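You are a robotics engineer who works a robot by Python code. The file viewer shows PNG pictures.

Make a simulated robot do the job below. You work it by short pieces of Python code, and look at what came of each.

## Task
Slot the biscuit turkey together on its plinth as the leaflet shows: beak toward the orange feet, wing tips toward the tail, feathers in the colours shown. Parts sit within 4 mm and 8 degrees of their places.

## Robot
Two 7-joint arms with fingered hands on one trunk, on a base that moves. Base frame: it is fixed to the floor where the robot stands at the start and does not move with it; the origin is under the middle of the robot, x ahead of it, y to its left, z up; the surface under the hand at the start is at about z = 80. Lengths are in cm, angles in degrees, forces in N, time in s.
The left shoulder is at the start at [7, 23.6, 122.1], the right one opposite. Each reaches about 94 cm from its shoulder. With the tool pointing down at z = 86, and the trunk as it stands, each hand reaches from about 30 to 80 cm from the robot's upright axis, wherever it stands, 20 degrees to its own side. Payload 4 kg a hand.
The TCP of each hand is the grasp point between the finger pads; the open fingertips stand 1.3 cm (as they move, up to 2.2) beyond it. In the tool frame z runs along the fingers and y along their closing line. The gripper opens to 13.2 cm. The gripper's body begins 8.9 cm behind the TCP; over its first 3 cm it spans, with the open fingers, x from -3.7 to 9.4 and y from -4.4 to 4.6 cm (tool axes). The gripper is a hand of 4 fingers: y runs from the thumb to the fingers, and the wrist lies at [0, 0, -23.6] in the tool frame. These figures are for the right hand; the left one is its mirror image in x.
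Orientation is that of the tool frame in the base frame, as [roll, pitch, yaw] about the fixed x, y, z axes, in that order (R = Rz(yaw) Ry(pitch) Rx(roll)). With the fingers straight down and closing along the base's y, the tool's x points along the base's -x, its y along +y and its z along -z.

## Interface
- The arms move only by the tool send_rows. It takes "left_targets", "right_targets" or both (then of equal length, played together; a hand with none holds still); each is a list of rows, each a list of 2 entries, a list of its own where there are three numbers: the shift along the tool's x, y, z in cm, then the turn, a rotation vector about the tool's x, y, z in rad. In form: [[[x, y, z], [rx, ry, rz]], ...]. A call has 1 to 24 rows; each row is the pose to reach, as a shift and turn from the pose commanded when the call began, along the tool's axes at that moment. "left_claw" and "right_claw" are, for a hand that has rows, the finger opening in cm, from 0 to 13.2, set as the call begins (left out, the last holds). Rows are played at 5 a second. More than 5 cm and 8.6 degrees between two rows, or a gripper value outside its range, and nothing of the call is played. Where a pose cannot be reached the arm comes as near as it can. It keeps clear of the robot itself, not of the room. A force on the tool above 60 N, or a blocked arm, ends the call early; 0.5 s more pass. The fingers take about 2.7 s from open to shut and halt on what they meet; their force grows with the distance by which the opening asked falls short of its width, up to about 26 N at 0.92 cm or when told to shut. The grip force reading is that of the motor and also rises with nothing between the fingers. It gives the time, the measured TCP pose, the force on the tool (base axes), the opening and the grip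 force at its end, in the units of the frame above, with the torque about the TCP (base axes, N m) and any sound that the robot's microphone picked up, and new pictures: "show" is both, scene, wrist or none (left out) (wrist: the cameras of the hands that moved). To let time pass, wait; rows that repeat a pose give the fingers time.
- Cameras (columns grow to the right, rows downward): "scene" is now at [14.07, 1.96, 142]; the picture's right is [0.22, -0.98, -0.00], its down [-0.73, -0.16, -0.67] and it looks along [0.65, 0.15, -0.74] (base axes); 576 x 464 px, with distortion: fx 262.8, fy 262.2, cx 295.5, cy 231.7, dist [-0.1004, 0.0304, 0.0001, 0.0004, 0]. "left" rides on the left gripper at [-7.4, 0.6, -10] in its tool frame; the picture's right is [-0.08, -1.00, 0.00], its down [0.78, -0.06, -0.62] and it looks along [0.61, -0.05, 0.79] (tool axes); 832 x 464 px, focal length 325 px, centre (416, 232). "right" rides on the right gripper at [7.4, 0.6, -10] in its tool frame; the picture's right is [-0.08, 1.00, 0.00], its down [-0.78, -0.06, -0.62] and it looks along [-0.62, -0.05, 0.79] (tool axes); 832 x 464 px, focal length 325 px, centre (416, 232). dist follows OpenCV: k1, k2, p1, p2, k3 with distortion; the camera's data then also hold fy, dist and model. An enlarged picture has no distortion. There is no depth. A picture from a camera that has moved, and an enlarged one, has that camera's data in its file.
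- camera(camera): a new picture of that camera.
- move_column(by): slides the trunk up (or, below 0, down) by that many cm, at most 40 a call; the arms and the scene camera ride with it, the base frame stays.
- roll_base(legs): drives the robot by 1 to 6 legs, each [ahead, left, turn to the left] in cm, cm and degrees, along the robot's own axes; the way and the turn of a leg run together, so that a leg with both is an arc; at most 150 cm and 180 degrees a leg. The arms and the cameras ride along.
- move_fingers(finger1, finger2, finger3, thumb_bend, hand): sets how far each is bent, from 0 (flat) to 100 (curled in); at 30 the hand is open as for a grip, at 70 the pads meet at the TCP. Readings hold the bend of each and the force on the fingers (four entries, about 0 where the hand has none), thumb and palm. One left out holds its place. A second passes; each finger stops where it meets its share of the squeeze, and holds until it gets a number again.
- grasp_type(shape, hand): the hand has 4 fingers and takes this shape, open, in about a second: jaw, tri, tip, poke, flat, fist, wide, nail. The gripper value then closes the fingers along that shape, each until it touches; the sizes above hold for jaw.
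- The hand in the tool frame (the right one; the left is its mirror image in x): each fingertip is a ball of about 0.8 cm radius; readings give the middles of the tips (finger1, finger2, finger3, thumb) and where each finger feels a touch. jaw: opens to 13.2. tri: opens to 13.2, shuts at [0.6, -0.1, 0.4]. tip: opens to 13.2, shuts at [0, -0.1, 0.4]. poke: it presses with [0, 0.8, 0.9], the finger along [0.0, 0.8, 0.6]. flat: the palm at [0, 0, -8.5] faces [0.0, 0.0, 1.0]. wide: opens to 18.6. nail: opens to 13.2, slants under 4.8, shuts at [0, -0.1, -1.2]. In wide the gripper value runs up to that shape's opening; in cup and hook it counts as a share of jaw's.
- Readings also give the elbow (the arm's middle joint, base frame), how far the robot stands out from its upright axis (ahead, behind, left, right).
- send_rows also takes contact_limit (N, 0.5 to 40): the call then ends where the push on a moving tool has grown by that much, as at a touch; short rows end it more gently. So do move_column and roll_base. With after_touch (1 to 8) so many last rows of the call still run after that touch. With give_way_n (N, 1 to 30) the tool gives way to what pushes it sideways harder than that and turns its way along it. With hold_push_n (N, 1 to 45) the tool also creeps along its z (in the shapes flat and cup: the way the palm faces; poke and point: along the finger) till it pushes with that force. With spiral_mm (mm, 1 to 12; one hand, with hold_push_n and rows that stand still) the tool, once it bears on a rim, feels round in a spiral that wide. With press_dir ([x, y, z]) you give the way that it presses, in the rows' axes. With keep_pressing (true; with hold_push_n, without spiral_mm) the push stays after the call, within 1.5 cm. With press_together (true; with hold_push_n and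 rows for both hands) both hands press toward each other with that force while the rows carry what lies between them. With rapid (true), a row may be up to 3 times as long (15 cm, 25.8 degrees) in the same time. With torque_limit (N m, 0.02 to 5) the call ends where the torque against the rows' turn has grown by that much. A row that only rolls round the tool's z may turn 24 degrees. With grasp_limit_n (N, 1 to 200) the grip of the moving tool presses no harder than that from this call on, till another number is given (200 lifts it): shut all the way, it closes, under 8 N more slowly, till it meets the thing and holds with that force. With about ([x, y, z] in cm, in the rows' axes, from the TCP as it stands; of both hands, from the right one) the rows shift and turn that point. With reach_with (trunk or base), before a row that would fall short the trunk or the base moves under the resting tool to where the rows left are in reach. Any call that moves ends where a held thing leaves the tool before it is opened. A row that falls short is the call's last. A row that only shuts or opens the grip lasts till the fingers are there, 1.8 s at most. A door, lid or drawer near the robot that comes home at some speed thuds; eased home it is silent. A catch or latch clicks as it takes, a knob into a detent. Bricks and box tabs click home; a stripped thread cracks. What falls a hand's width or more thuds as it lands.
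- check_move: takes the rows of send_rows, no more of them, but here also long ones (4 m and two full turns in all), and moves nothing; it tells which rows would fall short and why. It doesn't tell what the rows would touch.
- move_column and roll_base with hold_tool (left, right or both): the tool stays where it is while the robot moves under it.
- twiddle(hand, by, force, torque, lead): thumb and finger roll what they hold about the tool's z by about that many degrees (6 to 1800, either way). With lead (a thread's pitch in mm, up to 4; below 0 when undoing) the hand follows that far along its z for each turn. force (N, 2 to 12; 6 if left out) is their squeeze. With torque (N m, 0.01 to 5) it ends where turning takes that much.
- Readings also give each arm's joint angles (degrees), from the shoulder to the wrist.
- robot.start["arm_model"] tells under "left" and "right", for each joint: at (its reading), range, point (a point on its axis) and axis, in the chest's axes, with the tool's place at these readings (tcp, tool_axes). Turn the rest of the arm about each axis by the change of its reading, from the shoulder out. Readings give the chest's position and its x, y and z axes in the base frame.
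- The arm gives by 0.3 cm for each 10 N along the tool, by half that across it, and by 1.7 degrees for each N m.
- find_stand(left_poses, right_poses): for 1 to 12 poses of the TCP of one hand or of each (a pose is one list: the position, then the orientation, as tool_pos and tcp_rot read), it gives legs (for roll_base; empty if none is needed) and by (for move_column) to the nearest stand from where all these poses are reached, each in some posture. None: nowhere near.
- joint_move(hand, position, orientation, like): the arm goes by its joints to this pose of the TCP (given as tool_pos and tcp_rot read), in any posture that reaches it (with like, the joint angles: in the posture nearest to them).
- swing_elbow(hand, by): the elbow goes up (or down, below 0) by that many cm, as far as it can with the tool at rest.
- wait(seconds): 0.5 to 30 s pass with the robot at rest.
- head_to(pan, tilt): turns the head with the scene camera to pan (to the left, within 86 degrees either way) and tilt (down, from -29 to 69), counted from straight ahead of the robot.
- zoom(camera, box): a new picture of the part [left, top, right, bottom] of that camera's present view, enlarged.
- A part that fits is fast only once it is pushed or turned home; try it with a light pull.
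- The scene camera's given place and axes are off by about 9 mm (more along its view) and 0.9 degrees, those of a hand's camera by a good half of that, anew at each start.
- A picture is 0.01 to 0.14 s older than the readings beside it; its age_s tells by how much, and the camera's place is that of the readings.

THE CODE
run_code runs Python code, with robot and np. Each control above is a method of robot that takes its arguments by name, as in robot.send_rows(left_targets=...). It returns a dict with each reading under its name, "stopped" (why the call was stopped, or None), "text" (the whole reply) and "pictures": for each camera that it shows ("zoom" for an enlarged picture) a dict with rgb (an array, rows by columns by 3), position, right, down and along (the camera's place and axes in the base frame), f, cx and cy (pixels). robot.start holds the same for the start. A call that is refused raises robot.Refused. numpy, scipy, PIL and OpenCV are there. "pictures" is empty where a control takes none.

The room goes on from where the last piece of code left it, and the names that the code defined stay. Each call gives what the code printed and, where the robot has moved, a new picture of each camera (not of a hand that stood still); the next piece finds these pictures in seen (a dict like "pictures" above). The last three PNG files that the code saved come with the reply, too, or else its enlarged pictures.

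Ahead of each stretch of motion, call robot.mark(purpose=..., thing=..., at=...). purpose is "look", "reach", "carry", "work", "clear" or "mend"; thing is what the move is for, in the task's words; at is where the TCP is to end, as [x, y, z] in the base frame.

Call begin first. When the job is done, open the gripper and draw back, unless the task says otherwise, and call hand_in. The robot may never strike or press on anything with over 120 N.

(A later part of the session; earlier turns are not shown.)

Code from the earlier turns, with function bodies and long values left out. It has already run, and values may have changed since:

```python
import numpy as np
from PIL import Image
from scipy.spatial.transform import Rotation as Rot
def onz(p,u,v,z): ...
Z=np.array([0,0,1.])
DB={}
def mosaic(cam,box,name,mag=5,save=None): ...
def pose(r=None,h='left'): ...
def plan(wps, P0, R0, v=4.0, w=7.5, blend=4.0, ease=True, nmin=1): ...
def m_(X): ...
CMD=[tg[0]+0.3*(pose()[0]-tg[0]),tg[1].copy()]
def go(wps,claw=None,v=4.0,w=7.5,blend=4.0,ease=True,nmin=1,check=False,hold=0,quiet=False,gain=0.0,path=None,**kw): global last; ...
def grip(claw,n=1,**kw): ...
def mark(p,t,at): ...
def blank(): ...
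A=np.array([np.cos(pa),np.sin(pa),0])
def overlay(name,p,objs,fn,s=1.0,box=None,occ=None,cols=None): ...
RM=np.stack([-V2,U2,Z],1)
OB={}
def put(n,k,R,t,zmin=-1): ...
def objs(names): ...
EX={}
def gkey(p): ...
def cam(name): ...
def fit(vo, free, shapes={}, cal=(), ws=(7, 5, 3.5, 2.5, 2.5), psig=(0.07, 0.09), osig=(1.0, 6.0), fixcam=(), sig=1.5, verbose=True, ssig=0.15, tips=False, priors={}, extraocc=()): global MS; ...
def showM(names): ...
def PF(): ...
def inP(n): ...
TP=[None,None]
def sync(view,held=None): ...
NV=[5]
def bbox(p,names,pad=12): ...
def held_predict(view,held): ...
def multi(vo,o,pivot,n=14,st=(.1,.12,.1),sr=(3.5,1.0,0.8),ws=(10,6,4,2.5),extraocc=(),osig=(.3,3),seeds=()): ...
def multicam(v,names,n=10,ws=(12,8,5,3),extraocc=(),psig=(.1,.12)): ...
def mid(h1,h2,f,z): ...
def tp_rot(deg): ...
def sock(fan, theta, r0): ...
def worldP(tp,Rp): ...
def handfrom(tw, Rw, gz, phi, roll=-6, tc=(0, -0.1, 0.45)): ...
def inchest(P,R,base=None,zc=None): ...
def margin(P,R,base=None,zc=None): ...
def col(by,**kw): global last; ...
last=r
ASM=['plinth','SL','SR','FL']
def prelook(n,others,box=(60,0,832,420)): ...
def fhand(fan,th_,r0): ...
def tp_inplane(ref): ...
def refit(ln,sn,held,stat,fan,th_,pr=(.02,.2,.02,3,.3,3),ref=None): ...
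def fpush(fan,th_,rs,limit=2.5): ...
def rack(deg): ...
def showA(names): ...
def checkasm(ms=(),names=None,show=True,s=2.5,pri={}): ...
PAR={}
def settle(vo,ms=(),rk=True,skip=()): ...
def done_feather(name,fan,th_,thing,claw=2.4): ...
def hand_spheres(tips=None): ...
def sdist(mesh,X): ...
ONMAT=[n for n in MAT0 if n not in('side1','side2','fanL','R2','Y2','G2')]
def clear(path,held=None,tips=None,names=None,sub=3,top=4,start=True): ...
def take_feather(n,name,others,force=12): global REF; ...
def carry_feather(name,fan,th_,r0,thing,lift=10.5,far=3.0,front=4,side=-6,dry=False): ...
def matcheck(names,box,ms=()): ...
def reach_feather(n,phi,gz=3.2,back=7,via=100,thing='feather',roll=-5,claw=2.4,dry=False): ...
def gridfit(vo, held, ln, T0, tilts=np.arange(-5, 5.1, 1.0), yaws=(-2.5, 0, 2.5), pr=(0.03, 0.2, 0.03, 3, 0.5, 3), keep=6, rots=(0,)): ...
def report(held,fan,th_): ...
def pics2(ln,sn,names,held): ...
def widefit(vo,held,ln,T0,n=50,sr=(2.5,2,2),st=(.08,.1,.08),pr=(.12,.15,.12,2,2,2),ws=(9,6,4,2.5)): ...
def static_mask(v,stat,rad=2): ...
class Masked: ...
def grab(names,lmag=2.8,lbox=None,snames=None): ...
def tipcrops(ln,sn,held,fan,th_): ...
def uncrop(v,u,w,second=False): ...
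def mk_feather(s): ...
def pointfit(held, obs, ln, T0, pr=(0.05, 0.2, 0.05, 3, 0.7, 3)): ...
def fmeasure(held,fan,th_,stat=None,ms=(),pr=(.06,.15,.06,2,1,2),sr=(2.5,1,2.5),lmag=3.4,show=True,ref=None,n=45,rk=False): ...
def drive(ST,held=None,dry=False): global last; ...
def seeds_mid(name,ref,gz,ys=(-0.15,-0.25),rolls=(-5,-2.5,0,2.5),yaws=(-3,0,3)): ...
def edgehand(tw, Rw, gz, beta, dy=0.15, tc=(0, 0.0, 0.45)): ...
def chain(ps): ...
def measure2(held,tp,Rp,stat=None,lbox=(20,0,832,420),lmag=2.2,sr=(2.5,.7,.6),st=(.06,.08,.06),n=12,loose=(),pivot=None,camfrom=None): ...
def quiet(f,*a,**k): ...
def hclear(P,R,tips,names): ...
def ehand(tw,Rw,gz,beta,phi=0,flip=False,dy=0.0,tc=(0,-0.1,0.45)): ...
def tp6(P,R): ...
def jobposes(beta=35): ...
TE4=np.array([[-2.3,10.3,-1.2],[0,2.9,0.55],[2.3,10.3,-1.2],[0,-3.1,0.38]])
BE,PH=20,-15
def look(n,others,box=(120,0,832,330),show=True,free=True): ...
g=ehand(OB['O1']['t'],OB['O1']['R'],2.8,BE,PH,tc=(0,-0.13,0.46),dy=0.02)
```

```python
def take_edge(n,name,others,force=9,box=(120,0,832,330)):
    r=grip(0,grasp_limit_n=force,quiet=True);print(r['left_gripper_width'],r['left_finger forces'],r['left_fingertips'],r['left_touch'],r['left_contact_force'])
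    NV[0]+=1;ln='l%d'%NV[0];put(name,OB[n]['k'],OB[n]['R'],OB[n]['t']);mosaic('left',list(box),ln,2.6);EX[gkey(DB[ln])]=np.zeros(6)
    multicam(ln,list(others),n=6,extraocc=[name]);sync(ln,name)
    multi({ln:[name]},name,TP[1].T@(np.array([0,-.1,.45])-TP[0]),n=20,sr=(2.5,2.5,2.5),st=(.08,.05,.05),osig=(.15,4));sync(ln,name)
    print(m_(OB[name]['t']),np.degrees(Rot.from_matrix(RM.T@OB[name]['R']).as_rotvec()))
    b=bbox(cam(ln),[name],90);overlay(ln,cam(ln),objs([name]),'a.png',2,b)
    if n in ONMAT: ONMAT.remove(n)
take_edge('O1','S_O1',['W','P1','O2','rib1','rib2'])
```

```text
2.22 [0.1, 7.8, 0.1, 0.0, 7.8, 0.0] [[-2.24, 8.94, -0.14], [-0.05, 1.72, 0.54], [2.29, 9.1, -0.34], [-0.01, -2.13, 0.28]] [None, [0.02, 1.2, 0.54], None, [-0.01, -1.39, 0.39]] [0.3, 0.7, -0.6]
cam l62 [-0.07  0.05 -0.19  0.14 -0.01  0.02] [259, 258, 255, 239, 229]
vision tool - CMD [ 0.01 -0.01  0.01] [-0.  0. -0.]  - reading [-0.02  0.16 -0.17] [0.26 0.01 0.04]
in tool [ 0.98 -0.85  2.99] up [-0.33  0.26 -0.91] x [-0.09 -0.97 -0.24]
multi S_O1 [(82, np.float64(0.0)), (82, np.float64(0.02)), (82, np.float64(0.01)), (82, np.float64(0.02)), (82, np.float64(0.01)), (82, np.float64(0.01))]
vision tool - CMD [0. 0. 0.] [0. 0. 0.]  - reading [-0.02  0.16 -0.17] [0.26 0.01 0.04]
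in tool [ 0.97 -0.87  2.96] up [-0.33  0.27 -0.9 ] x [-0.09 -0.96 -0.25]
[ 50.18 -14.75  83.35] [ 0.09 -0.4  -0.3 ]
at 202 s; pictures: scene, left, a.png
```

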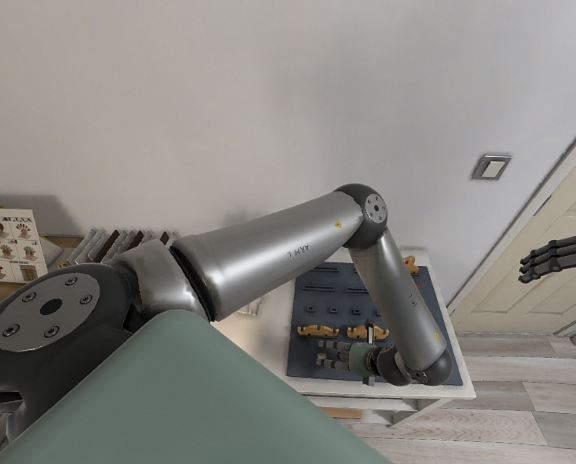

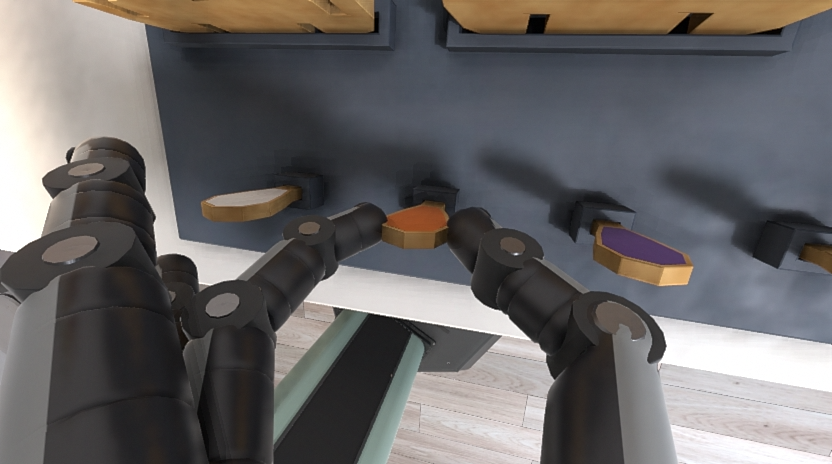

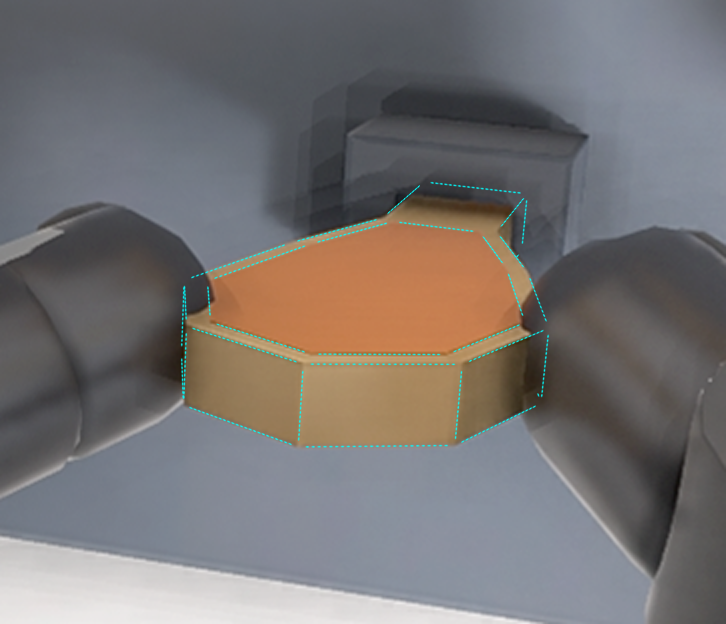

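```python
def carry_small(name,th,thing,r0=8.5,dry=False,zmid=98):
    P,R=CMD;up=(P+5.5*Z,R);hv=fhand('FS',th,r0);ab=fhand('FS',th,r0+1.5);ab=(ab[0]-2.5*A,ab[1])
    wps=[up,mid(up,ab,0.5,zmid),ab,hv];path=plan(wps,*CMD,4.0,7.5,2.5)
    d=clear(path,name,top=5);go(wps,check=True)
    if dry or d<0.45: print('NOT MOVED');return
    mark('carry',thing,hv[0]);return go(wps,blend=2.5)
r=carry_small('S_O1',48,'orange feather')
```

```text
clear: ['FS 0.73 held@18.0', 'P1 1.20 f4.1@0.0', 'F_Y1 1.56 f4.0@18.0', 'F_R1 1.58 f2.0@18.0', 'W 1.58 f3.0@0.0']
18 every row is in reach

t 207.1 stop None P [64.41 54.51 94.83] uv [78.91 29.88 94.83] rot [-145.3, 17.1, -157.4] F [-0.2, -0.7, 0.9] T [0.03, 0.03, 0.0] w 2.15 gf 9.2 ff [0.0, 7.6, 0.0, 0.1, 7.6, 0.0] 
 q [82.9, 98.7, -125.2, 84.1, -17.3, 30.3, -153.5] chest z 140.18 ["left joints allow a turn about the tool's z of: [20.0, -340.0]"]
 M [78.05 32.07 94.83]  err [-0.18 -0.46 -0.55] [ 0.35  0.13 -0.34]
at 207 s; pictures: scene, left
```

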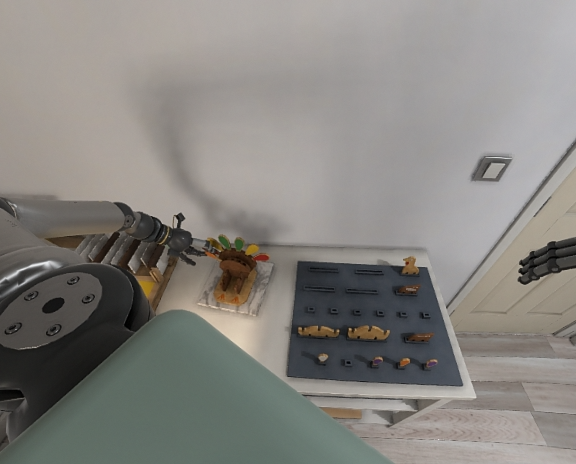

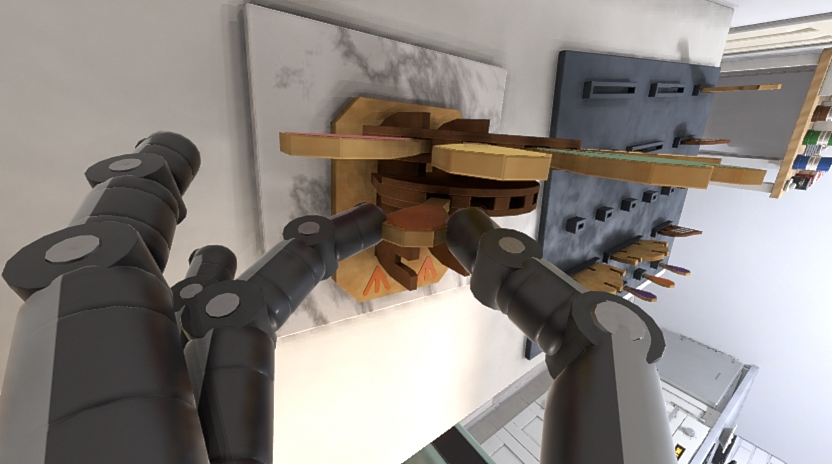

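```python
def smeasure(held,th,ms=(),n=16,lbox=(230,60,720,340),show=True,loose=('FS',)):
    stat=list(ASM)
    ln,sn=grab(stat+[held],lmag=3.4,lbox=list(lbox));held_predict(ln,held);T0=(TP[0].copy(),TP[1].copy())
    fit({sn:['plinth']},[],ws=(6,4,3),psig=(.1,.12),extraocc=stat[1:]+[held],verbose=False)
    fit({sn:stat},[],ws=(4,3),psig=(.1,.12),extraocc=[held],verbose=False)
    multicam(ln,[o for o in stat if o not in ms],n=8,extraocc=[held]+list(ms));held_predict(ln,held)
    vo={ln:stat+[held],sn:stat+[held]}
    for o in ms: multi(vo,o,[0,0,-1.5],n=10,st=(.06,.03,.08),sr=(1.5,2,1),osig=(.12,2))
    lo=list(dict.fromkeys(list(loose)+list(ms)))
    fit({ln:stat,sn:stat},lo,ws=(5,3.5,2.5),psig=(.1,.12),priors={o:([.1,.06,.03,1.5,.6,.6] if OB[o]['k']!='fS' else [.1,.06,.1,1.5,2,1.5]) for o in lo},verbose=False,extraocc=[held])
    showA([o for o in lo if OB[o]['k']!='fS'])
    for o in ms:
        if o in PAR:
            tp,Rp=sock(*PAR[o],0);t,R=inP(o);print(o,'in socket',np.round(Rp.T@(t-tp),2),np.degrees(Rot.from_matrix(Rp.T@R).as_rotvec()))
    held_predict(ln,held)
    multi(vo,held,TP[1].T@(np.array([0,-.1,.45])-TP[0]),n=n,sr=(2.5,2.5,2),st=(.04,.04,.04),osig=(.08,3),ws=(7,5,3.5,2.5))
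    sync(ln,held)
    tp,Rp=sock('FS',th,0);t,R=inP(held)
    print('stem tip',np.round(Rp.T@(t+R@[0,0,-2.2]-tp),2),'origin',np.round(Rp.T@(t-tp),2),'rot',np.round(np.degrees(Rot.from_matrix(Rp.T@R).as_rotvec()),1))
    if show:
        names=stat+[held];cols=[1 if o==held else 0 for o in names]
        b=bbox(cam(ln),[held],170);a=overlay(ln,cam(ln),objs(names),None,min(1.6,800/(b[3]-b[1])),b,cols=cols)
        b=bbox(cam(sn),[held,'FS'],25);c=overlay(sn,cam(sn),objs(names),None,min(4,800/(b[3]-b[1]),900/(b[2]-b[0])),b,cols=cols);H=max(a.shape[0],c.shape[0])
        Image.fromarray(np.hstack([np.pad(i,((0,H-i.shape[0]),(0,0),(0,0))) for i in (a,c)])).save('a.png')
    else: blank()
    return ln,sn
ln,sn=smeasure('S_O1',48)
```

```text
cam l63 [ 0.05 -0.   -0.01  0.11  0.11 -0.07] [697, 688, 684, 666, 649]
FS [ 1.5  -0.    5.18] [0.   0.16 0.25]
multi S_O1 [(120, np.float64(0.0)), (119, np.float64(0.0)), (109, np.float64(0.02)), (103, np.float64(0.01)), (95, np.float64(0.04)), (94, np.float64(0.02))]
vision tool - CMD [ 0.05 -0.49 -0.47] [-0.41  0.21 -0.08]  - reading [ 0.07 -0.    0.08] [ 0.06  0.08 -0.17]
in tool [ 0.96 -0.95  3.03] up [-0.33  0.3  -0.9 ] x [-0.1  -0.96 -0.28]
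stem tip [ 0.16 -0.1   5.53] origin [ 0.08 -0.11  7.73] rot [ 0.2 -2.1 -0.4]
at 207 s; pictures: a.png
```

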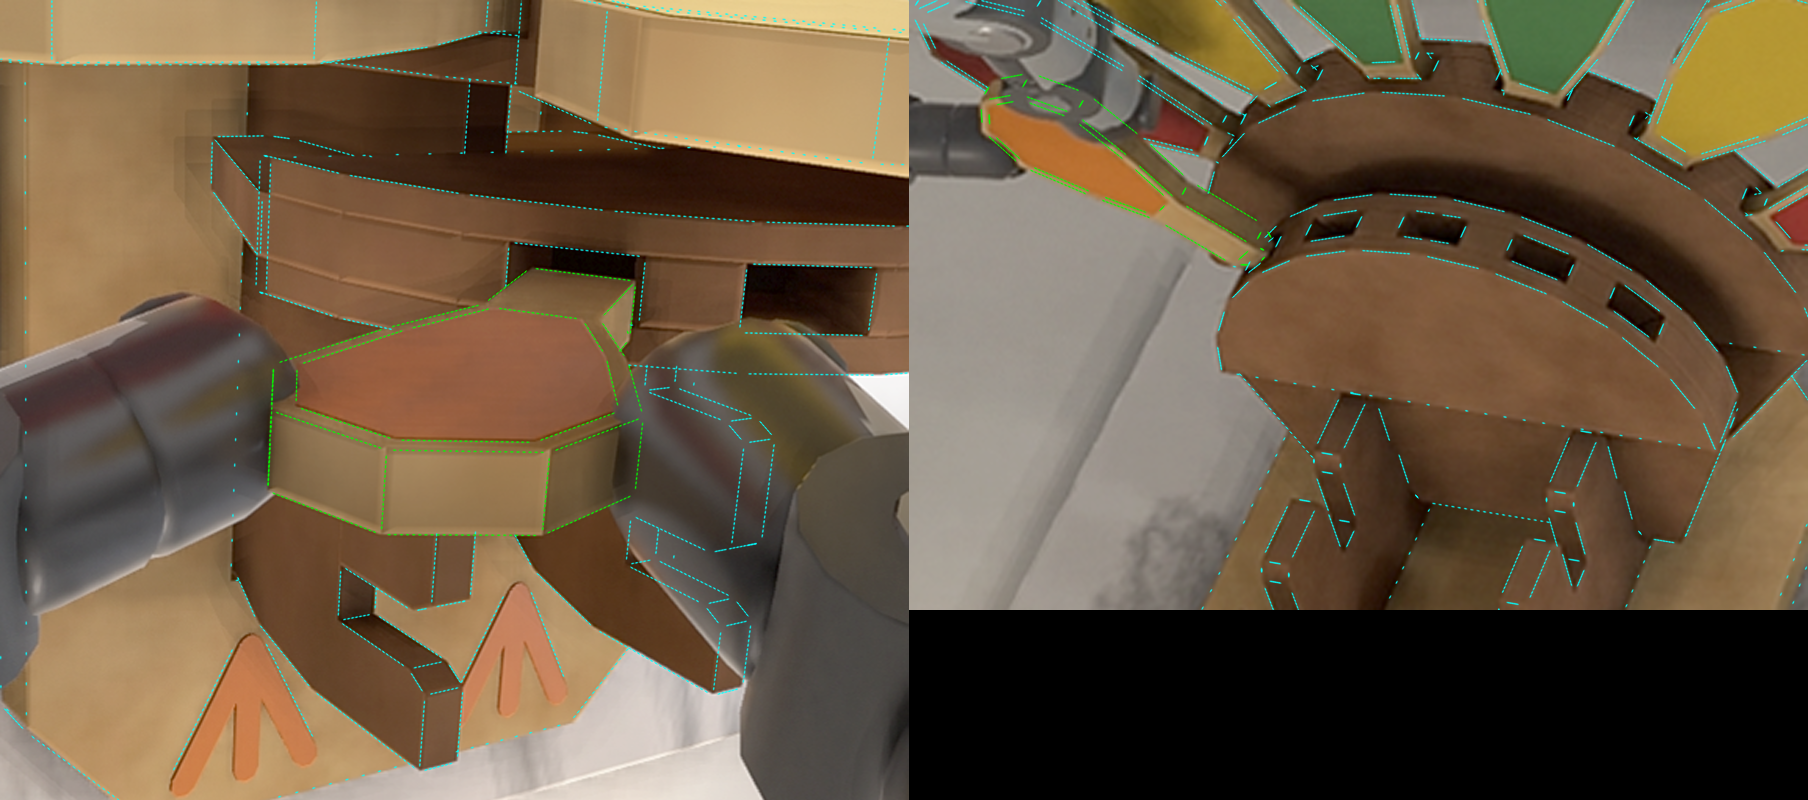

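```python
mark('work','orange feather',fhand('FS',48,5.85)[0])
r=fpush('FS',48,(7.7,7.45,7.2,6.85,6.5,6.2,5.95,5.75,5.65),limit=2.0)
ln,sn=smeasure('S_O1',48)
```

```text
t 209.1 stop None P [64.76 53.28 93.58] uv [78.83 28.61 93.58] rot [-147.2, 17.0, -158.3] F [0.1, -0.1, 1.6] T [-0.06, 0.0, 0.02] w 2.15 gf 8.9 ff [0.0, 7.5, 0.0, 0.1, 8.2, 0.0] 
 q [81.7, 96.8, -125.6, 85.7, -16.2, 26.3, -152.3] chest z 140.19 ["left joints allow a turn about the tool's z of: [20.0, -330.0]"]
 M [78.   30.8  93.58]  err [-0.04  0.32  0.03] [0.5  0.09 0.12]
cam l64 [-0.09 -0.19  0.    0.31  0.1   0.07] [862, 839, 749, 731, 549]
FS [ 1.51 -0.    5.16] [-0.01  0.05  0.33]
multi S_O1 [(85, np.float64(0.0)), (85, np.float64(0.0)), (82, np.float64(0.01)), (81, np.float64(0.01)), (77, np.float64(0.04)), (74, np.float64(0.05))]
vision tool - CMD [-0.1   0.19 -0.01] [-0.08  0.11 -0.13]  - reading [ 0.04 -0.1  -0.04] [0.33 0.27 0.16]
in tool [ 0.93 -1.01  3.01] up [-0.32  0.32 -0.89] x [-0.11 -0.95 -0.3 ]
stem tip [-0.01 -0.03  3.61] origin [-0.06 -0.04  5.81] rot [ 0.2 -1.2  0.2]
at 209 s; pictures: scene, left, a.png
```

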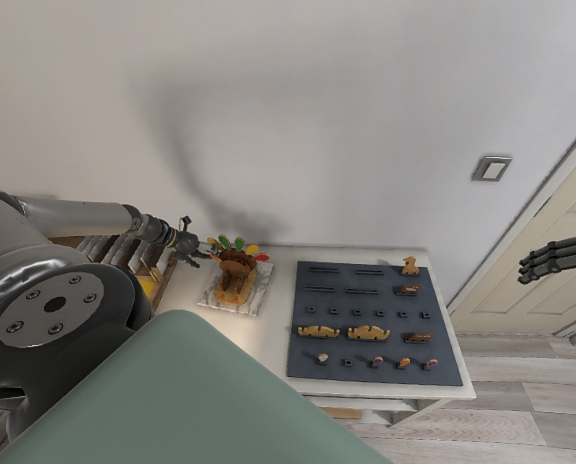

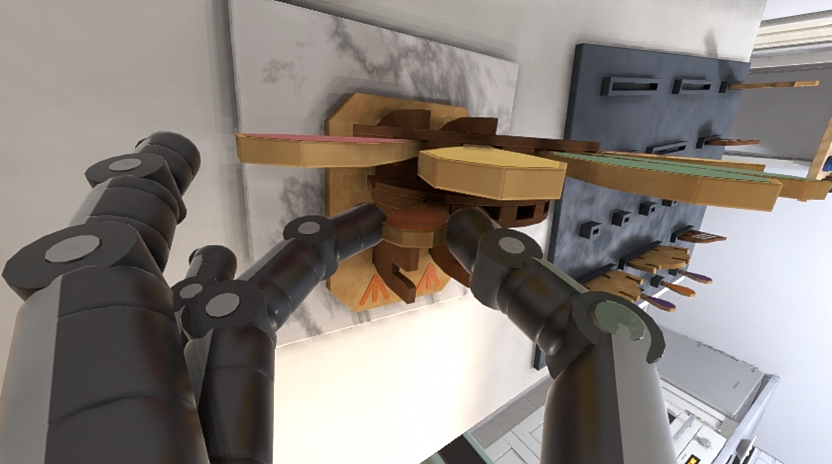

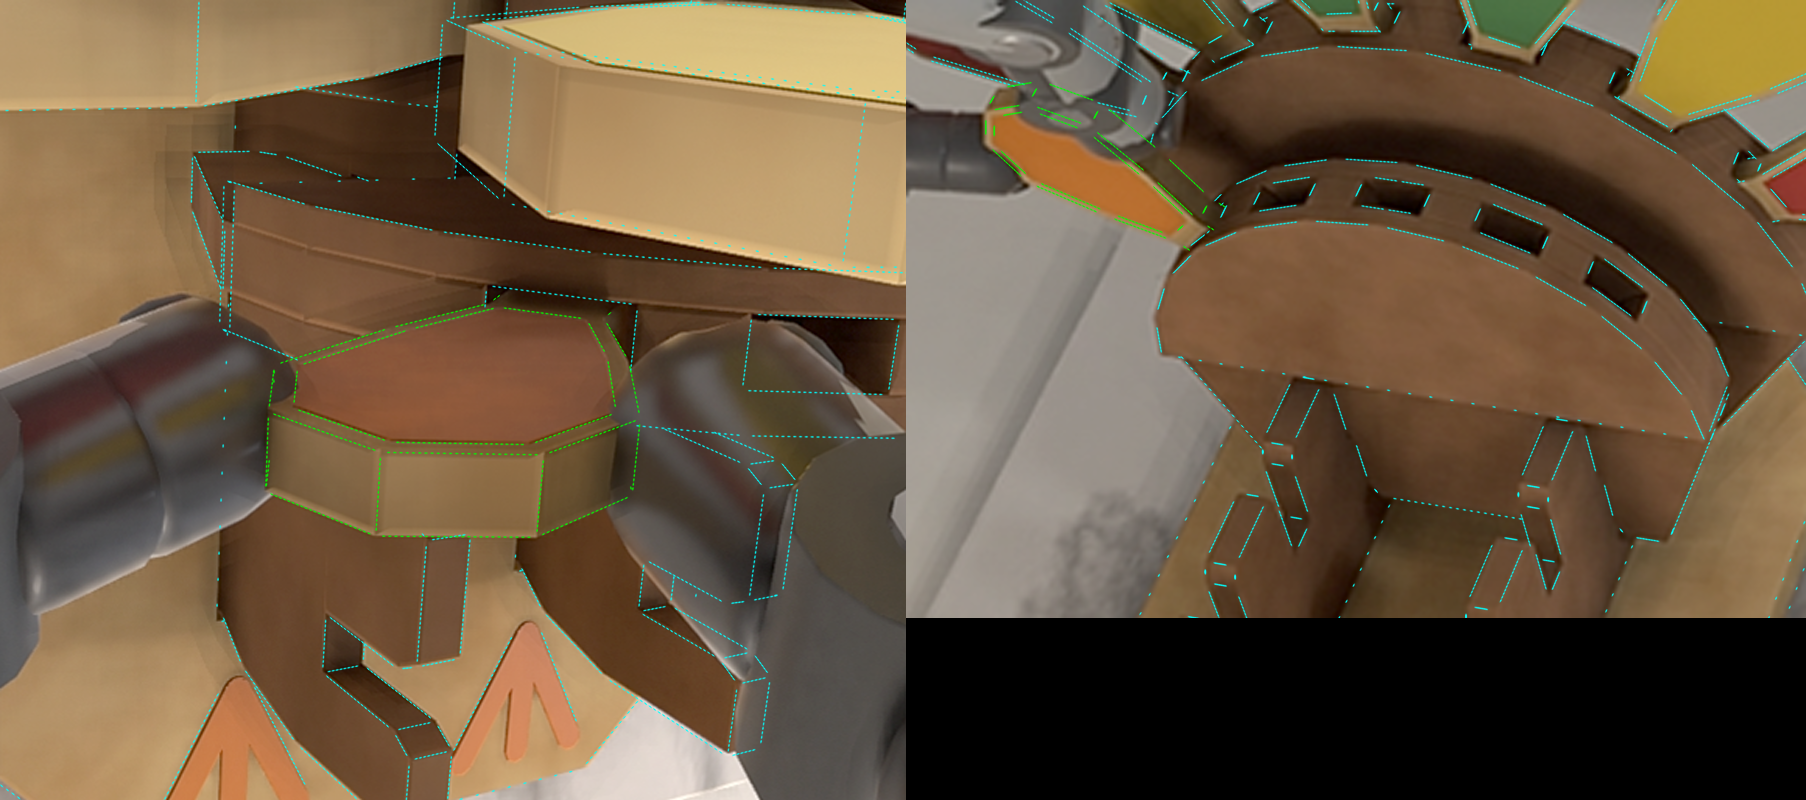

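```python
def reach_small(prev,th,pthing,n,beta,phi,thing,claw=4.2,gz=2.8,dry=False,zmid=97,rel=None):
    P,R=CMD;g=ehand(OB[n]['t'],OB[n]['R'],gz,beta,phi,tc=(0,-0.13,0.46))
    b=(P-3*A-1.5*R[:,2],R);pre=(g[0]+2.6*Z,g[1]);ab=(g[0]+6.5*Z,g[1])
    wps=[b,mid(b,ab,0.45,zmid),ab,pre];path=plan(wps,*CMD,4.0,7.5,2.5)
    d=clear(path[1:],tips=TE4,start=False,names=ASM+ONMAT+([prev] if prev not in ASM else []));print(chain(path[1::2]+[pre,g]))
    if dry or d<0.4: print('NOT MOVED');return
    if prev not in ASM:
        ASM.append(prev);PAR[prev]=('FS',th);mark('clear',pthing,b[0]);grip(rel or claw,quiet=True)
    mark('reach',thing,g[0]);return go(wps,claw=claw,blend=2.5)
BE,PH=20,-15
r=reach_small('S_O1',48,'orange feather','P1',BE,PH,'purple feather',dry=True)
r=reach_small('S_O1',48,'orange feather','P1',17,PH,'purple feather',dry=True)
```

```text
clear: ['P1 1.15 f4.0@17.0', 'O2 2.35 f4.1@17.0', 'S_O1 2.78 f2.0@0.0', 'FS 3.93 f4.0@0.3']
every row is in reach
NOT MOVED
clear: ['P1 1.15 f4.0@17.0', 'O2 2.35 f4.1@17.0', 'S_O1 2.78 f2.0@0.0', 'FS 3.92 f4.0@0.3']
every row is in reach
NOT MOVED
at 209 s; pictures: scene
```

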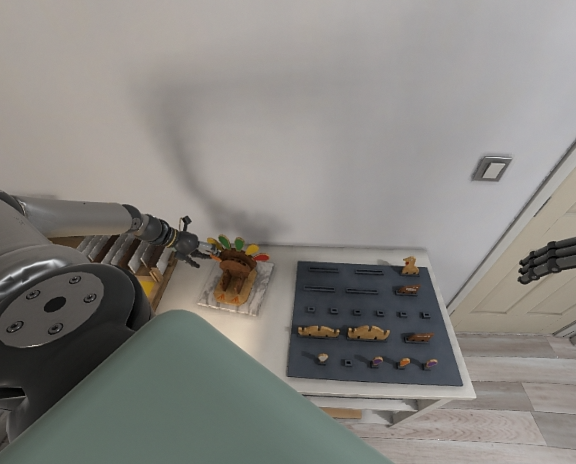

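```python
BE,PH=19,-15
r=reach_small('S_O1',48,'orange feather','P1',BE,PH,'purple feather')
ln=look('P1',['W','O2','P2','rib1','rib2'])
```

```text
clear: ['P1 1.15 f4.0@17.0', 'O2 2.35 f4.1@17.0', 'S_O1 2.78 f2.0@0.0', 'FS 3.93 f4.0@0.3']
every row is in reach
t 215.9 stop None P [54.7  -5.66 89.19] uv [ 49.67 -23.59  89.19] rot [164.0, 18.3, -167.0] F [-0.4, 0.0, 0.3] T [-0.01, -0.01, 0.04] w 4.22 gf 0.1 ff [0.0, 0.0, 0.0, 0.0, 0.0, 0.0] 
 q [85.2, -16.8, -128.5, 81.1, -76.3, -4.5, -51.1] chest z 139.8 ["left joints allow a turn about the tool's z of: [120.0, -220.0]"]
 M [ 50.31 -22.2   89.19]  err [0.3  0.12 0.02] [-0.25  0.12  0.1 ]
cam l65 [-0.06  0.11 -0.09  0.12  0.09  0.05] [424, 424, 424, 423, 423]
vision tool - CMD [ 0.25  0.31 -0.06] [0.36 0.28 0.1 ]  - reading [-0.    0.11 -0.08] [0.14 0.09 0.08]
tips in part [[-3.13, 0.3, 6.13], [2.69, 0.33, 4.62]]
P1 [ 50.17 -22.32  83.32] [ 0.05  0.12 -0.17]
at 216 s; pictures: scene, left, a.png
```

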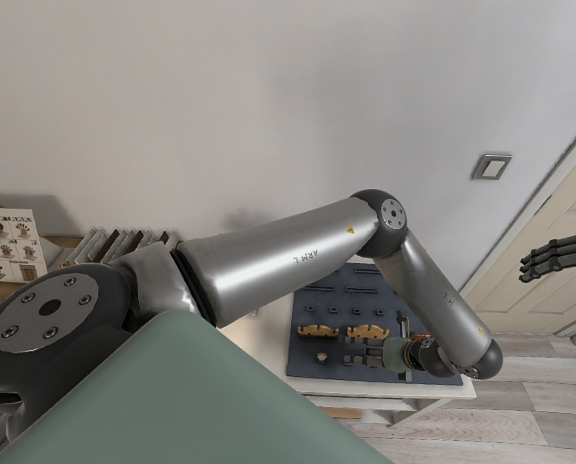

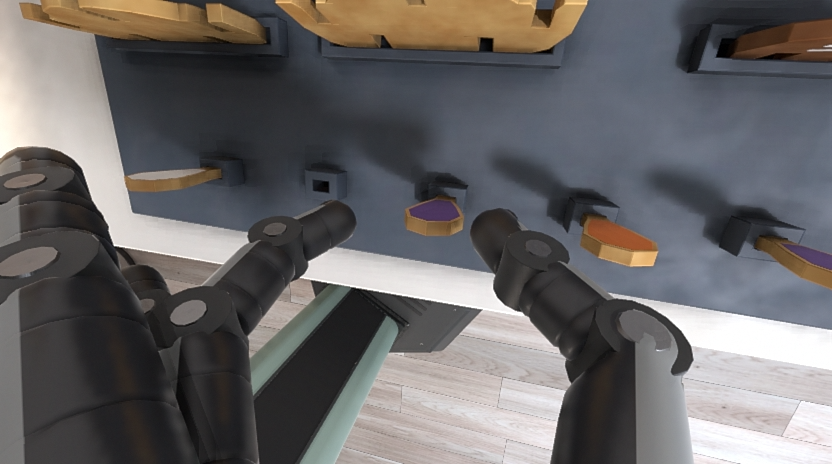

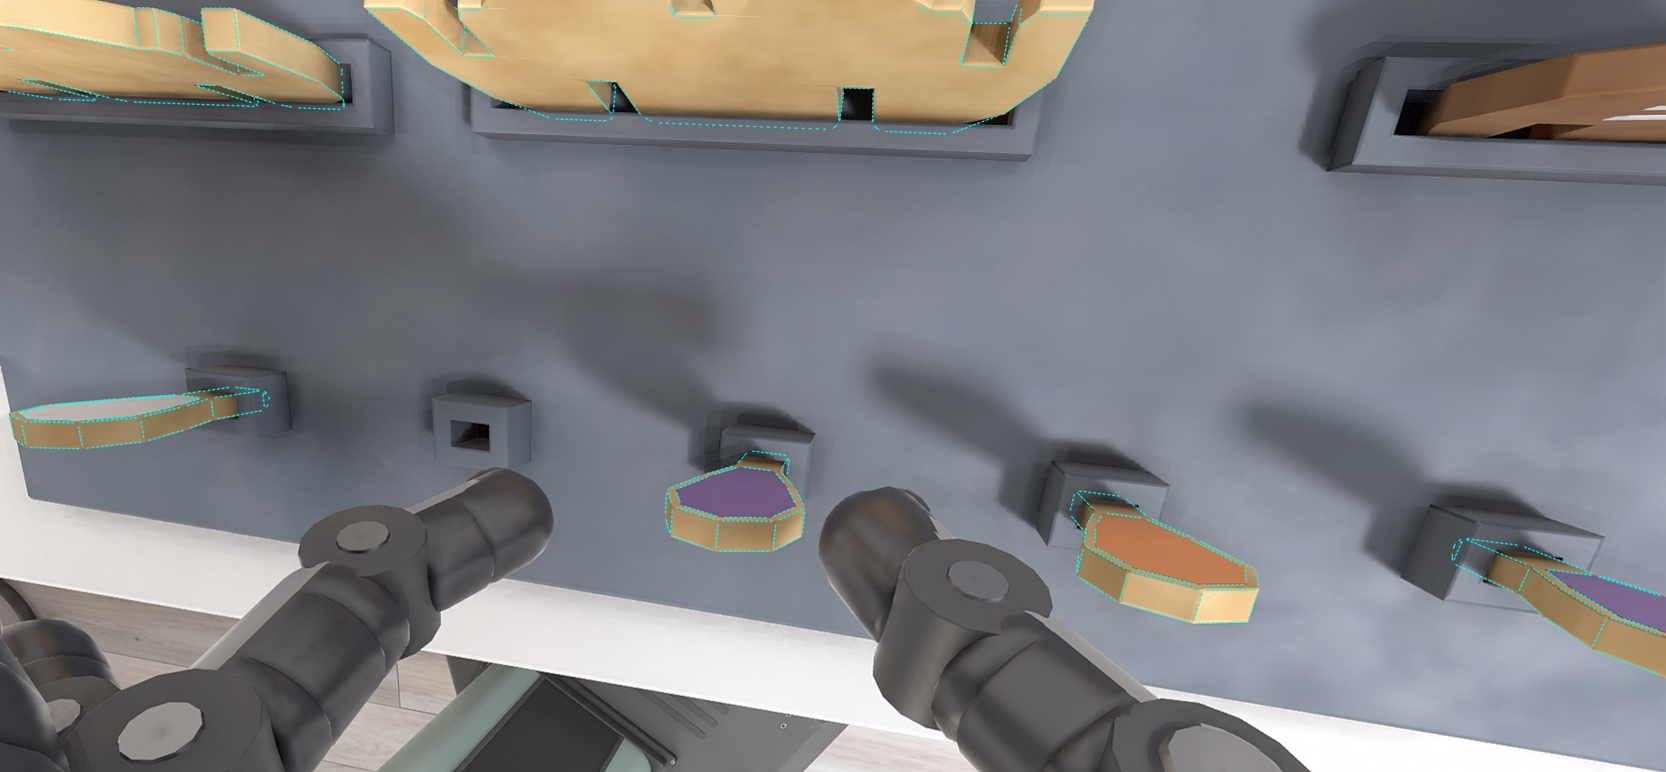

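```python
g=ehand(OB['P1']['t'],OB['P1']['R'],2.95,BE,PH,tc=(0,-0.18,0.46),dy=0.0)
r=go([g],claw=3.5,v=1.2)
ln=look('P1',['W','O2','P2','rib1','rib2'],free=False,show=False)
```

```text
t 217.1 stop None P [54.56 -6.04 86.86] uv [ 49.41 -23.91  86.86] rot [164.3, 18.9, -167.3] F [-0.8, 0.3, -0.1] T [-0.02, -0.04, 0.01] w 3.58 gf 0.0 ff [0.0, 0.0, 0.0, 0.0, 0.0, 0.0] 
 q [82.2, -18.4, -130.8, 77.5, -74.6, -6.0, -52.1] chest z 139.81 ["left joints allow a turn about the tool's z of: [120.0, -230.0]"]
 M [ 50.06 -22.52  86.86]  err [ 0.05 -0.26  0.13] [ 0.22 -0.48 -0.24]
cam l66 [ 0.02  0.13 -0.06  0.14  0.02 -0.04] [320, 319, 319, 318, 318]
vision tool - CMD [ 0.09 -0.07  0.04] [ 0.02 -0.41  0.01]  - reading [-0.03  0.16 -0.09] [ 0.14  0.16 -0.02]
tips in part [[-2.5, 0.07, 3.64], [2.57, 0.07, 2.51]]
P1 [ 50.17 -22.32  83.32] [ 0.05  0.12 -0.17]
at 217 s; pictures: scene, left, z.png
```

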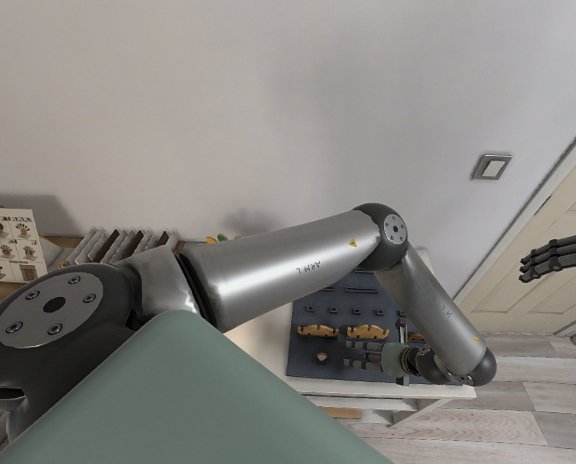

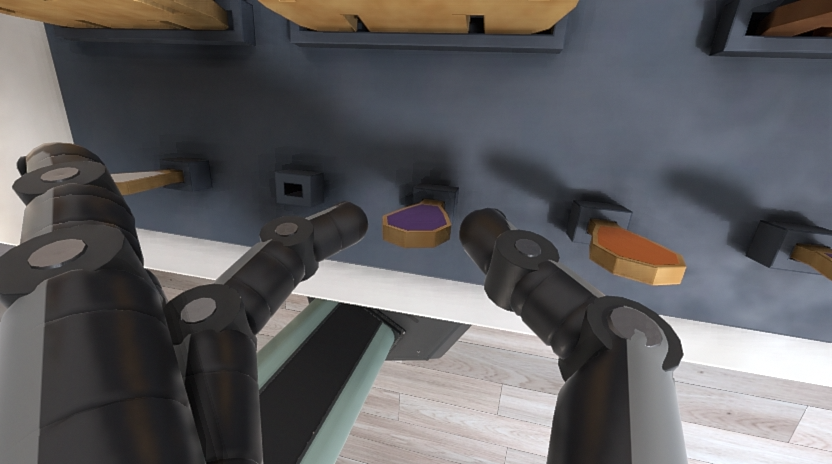

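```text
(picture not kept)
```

```python
take_edge('P1','S_P1',['W','O2','P2','rib1','rib2'])
# expected droop of the orange feather already placed
for k in ('R','t'): OB['S_O1'][k]=OB['xO+'][k].copy()
r=carry_small('S_P1',24,'purple feather',r0=8.8,dry=True)
```

```text
2.13 [0.0, 7.8, 0.1, 0.1, 7.6, 0.0] [[-2.33, 9.29, -0.38], [-0.03, 1.78, 0.51], [2.25, 9.02, -0.24], [0.03, -1.99, 0.27]] [None, [0.04, 1.18, 0.47], None, [0.09, -1.33, 0.51]] [0.0, 0.2, 0.4]
cam l67 [ 0.04  0.16 -0.07  0.08  0.08 -0.03] [224, 224, 223, 222, 101]
vision tool - CMD [ 0.02 -0.    0.04] [-0.09  0.02  0.03]  - reading [-0.03  0.16 -0.08] [0.05 0.18 0.01]
in tool [ 1.07 -0.85  3.23] up [-0.32  0.26 -0.91] x [-0.08 -0.97 -0.24]
multi S_P1 [(83, np.float64(0.0)), (83, np.float64(0.04)), (83, np.float64(0.03)), (83, np.float64(0.03)), (83, np.float64(0.02)), (67, np.float64(0.18))]
vision tool - CMD [0. 0. 0.] [0. 0. 0.]  - reading [-0.03  0.16 -0.08] [0.05 0.18 0.01]
in tool [ 1.04 -0.77  3.18] up [-0.32  0.27 -0.91] x [-0.09 -0.96 -0.25]
[ 50.18 -22.25  83.39] [-0.16 -0.56 -0.16]
clear: ['FS 1.06 held@18.0', 'O2 1.38 f4.1@0.0', 'F_Y1 1.47 f2.0@18.0', 'F_G1 1.47 f4.0@18.0', 'S_O1 1.66 held@18.0']
18 every row is in reach

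NOT MOVED
at 219 s; pictures: scene, left, a.png
```

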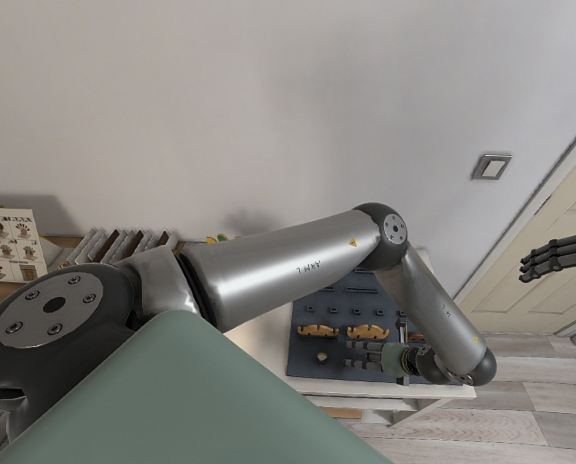

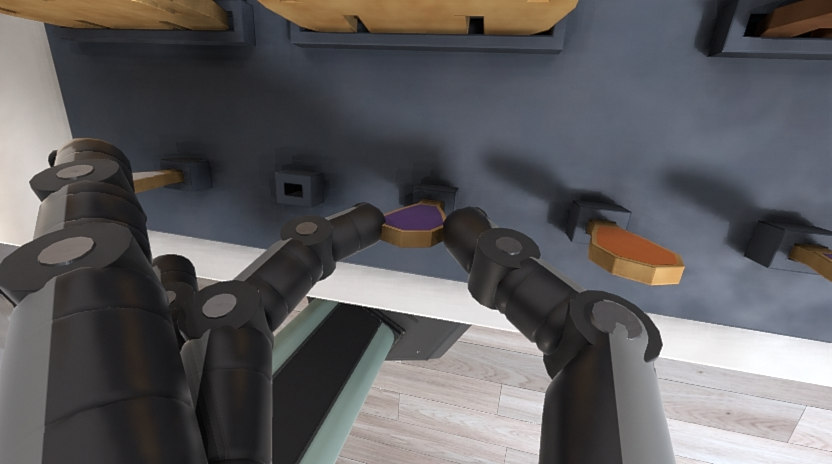

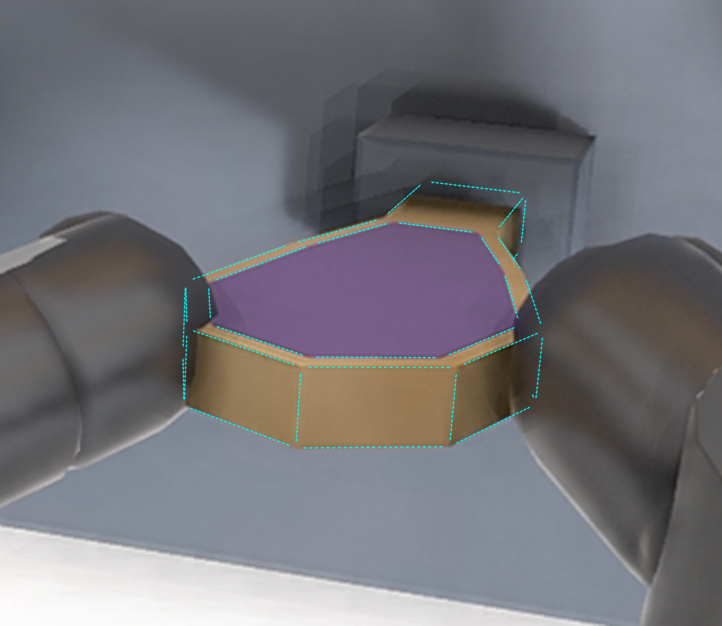

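```python
r=carry_small('S_P1',24,'purple feather',r0=8.8)
ln,sn=smeasure('S_P1',24,ms=['S_O1'])
```

```text
clear: ['FS 1.06 held@18.0', 'O2 1.38 f4.1@0.0', 'F_Y1 1.47 f2.0@18.0', 'F_G1 1.47 f4.0@18.0', 'S_O1 1.66 held@18.0']
18 every row is in reach

t 220.2 stop stopped in row 6 (left hand): the held thing left the tool; the commanded pose is now the measured one P [55.86  3.74 94.  ] uv [ 53.9  -15.12  94.  ] rot [168.7, 18.8, -167.3] F [0.0, -0.3, -0.1] T [0.02, 0.01, 0.01] w 0.4 gf 0.2 ff [0.1, 0.1, 0.1, 0.0, 0.1, 0.0] 
 q [96.2, -0.2, -129.7, 109.2, -71.4, -12.5, -44.3] chest z 139.71 ["left joints allow a turn about the tool's z of: [130.0, -220.0]", 'stopped in row 6 (left hand): the held thing left the tool; the commanded pose is now the measured one']
 M [ 54.31 -13.61  94.  ]  err [-23.57 -42.3   -4.74] [-19.78   0.45   1.51]
cam l68 [0. 0. 0. 0. 0. 0.] [0, 0, 0, 0, 0]
multi S_O1 [(0, np.float64(0.0)), (0, np.float64(0.05)), (0, np.float64(0.08)), (0, np.float64(0.1)), (0, np.float64(0.15)), (0, np.float64(0.11))]
FS [ 1.51 -0.01  5.16] [ 0.12 -0.01  0.34]
S_O1 in socket [-0.06 -0.05  5.9 ] [ 0.22 -4.26 -0.26]
multi S_P1 [(0, np.float64(0.0)), (0, np.float64(0.14)), (0, np.float64(0.13)), (0, np.float64(0.16)), (0, np.float64(0.31)), (0, np.float64(0.26))]
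vision tool - CMD [-0.04  0.01 -0.12] [-0.02  0.1  -0.04]  - reading [-0.04  0.01 -0.12] [-0.02  0.1  -0.04]
in tool [ 1.04 -0.77  3.18] up [-0.32  0.27 -0.91] x [-0.09 -0.96 -0.25]
stem tip [ 37.11 -18.48 -15.59] origin [ 37.83 -18.47 -13.51] rot [ 0.7 19.   5.1]
at 220 s; pictures: scene, left, a.png
```

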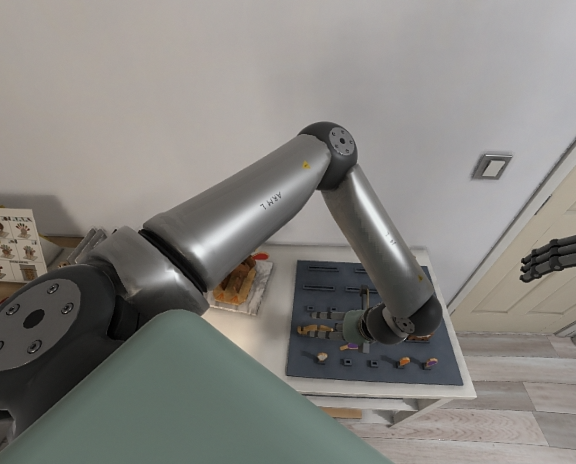

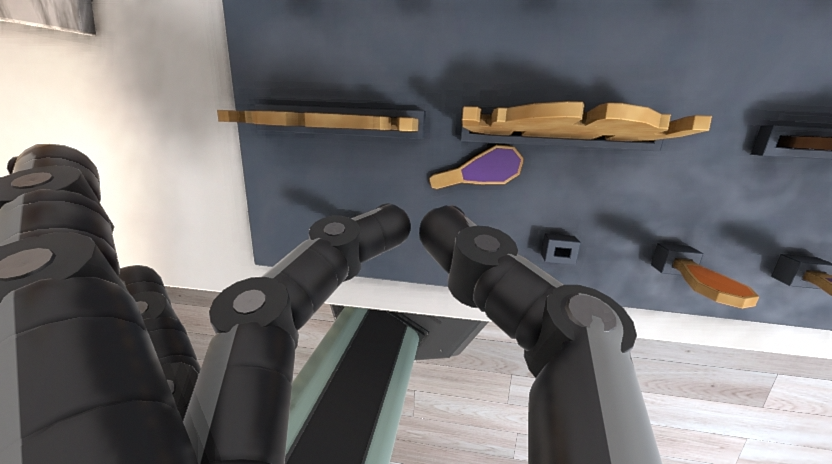

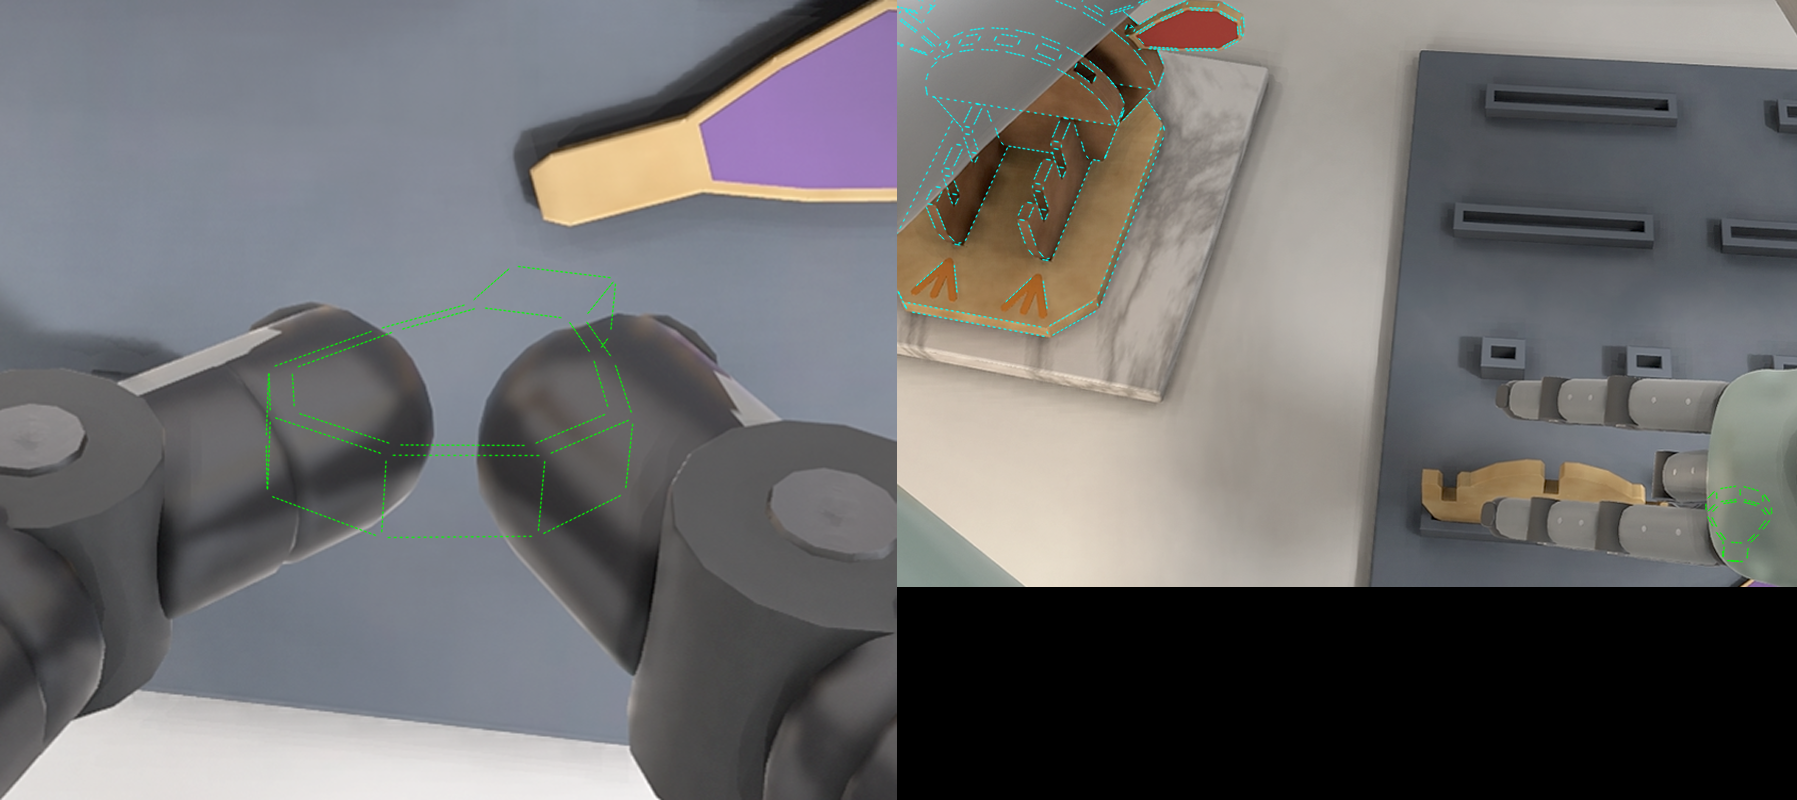

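```python
CMD[:]=pose()
NV[0]+=1;ln='l%d'%NV[0];mosaic('left',[180,40,832,340],ln,2.8);EX[gkey(DB[ln])]=np.zeros(6)
multicam(ln,['rib1','rib2','O2','P2','wing2'],n=8);sync(ln)
c=cam(ln);sc=2.8
lp=seen['left']
def lpix(u,v,z): return m_(onz(c,(u-180)*sc,(v-40)*sc,z))
for z in (81.0,81.4,81.7): print(z,lpix(432,181,z),lpix(522,162,z))
NV[0]+=1;sn='s%d'%NV[0];mosaic('scene',[305,315,401,392],sn,6)
fit({sn:['rib1','W']},[],ws=(6,4,3),verbose=False)
Image.fromarray(DB[sn]['rgb']).resize((1152,928),Image.LANCZOS).save('b.png')
overlay(ln,cam(ln),objs(['rib1','rib2','O2','P2','wing2']),'a.png',1.0)
```

```text
cam l69 [-0.01  0.08 -0.05  0.22 -0.15  0.05] [322, 321, 321, 317, 302]
vision tool - CMD [-0.02  0.13 -0.19] [ 0.2  -0.05  0.  ]  - reading [-0.02  0.13 -0.19] [ 0.2  -0.05  0.  ]
81.0 [ 54.24 -12.76  81.  ] [ 56.   -18.99  81.  ]
81.4 [ 54.3 -12.8  81.4] [ 56.03 -18.92  81.4 ]
81.7 [ 54.35 -12.83  81.7 ] [ 56.06 -18.88  81.7 ]
at 220 s; pictures: b.png, a.png
```

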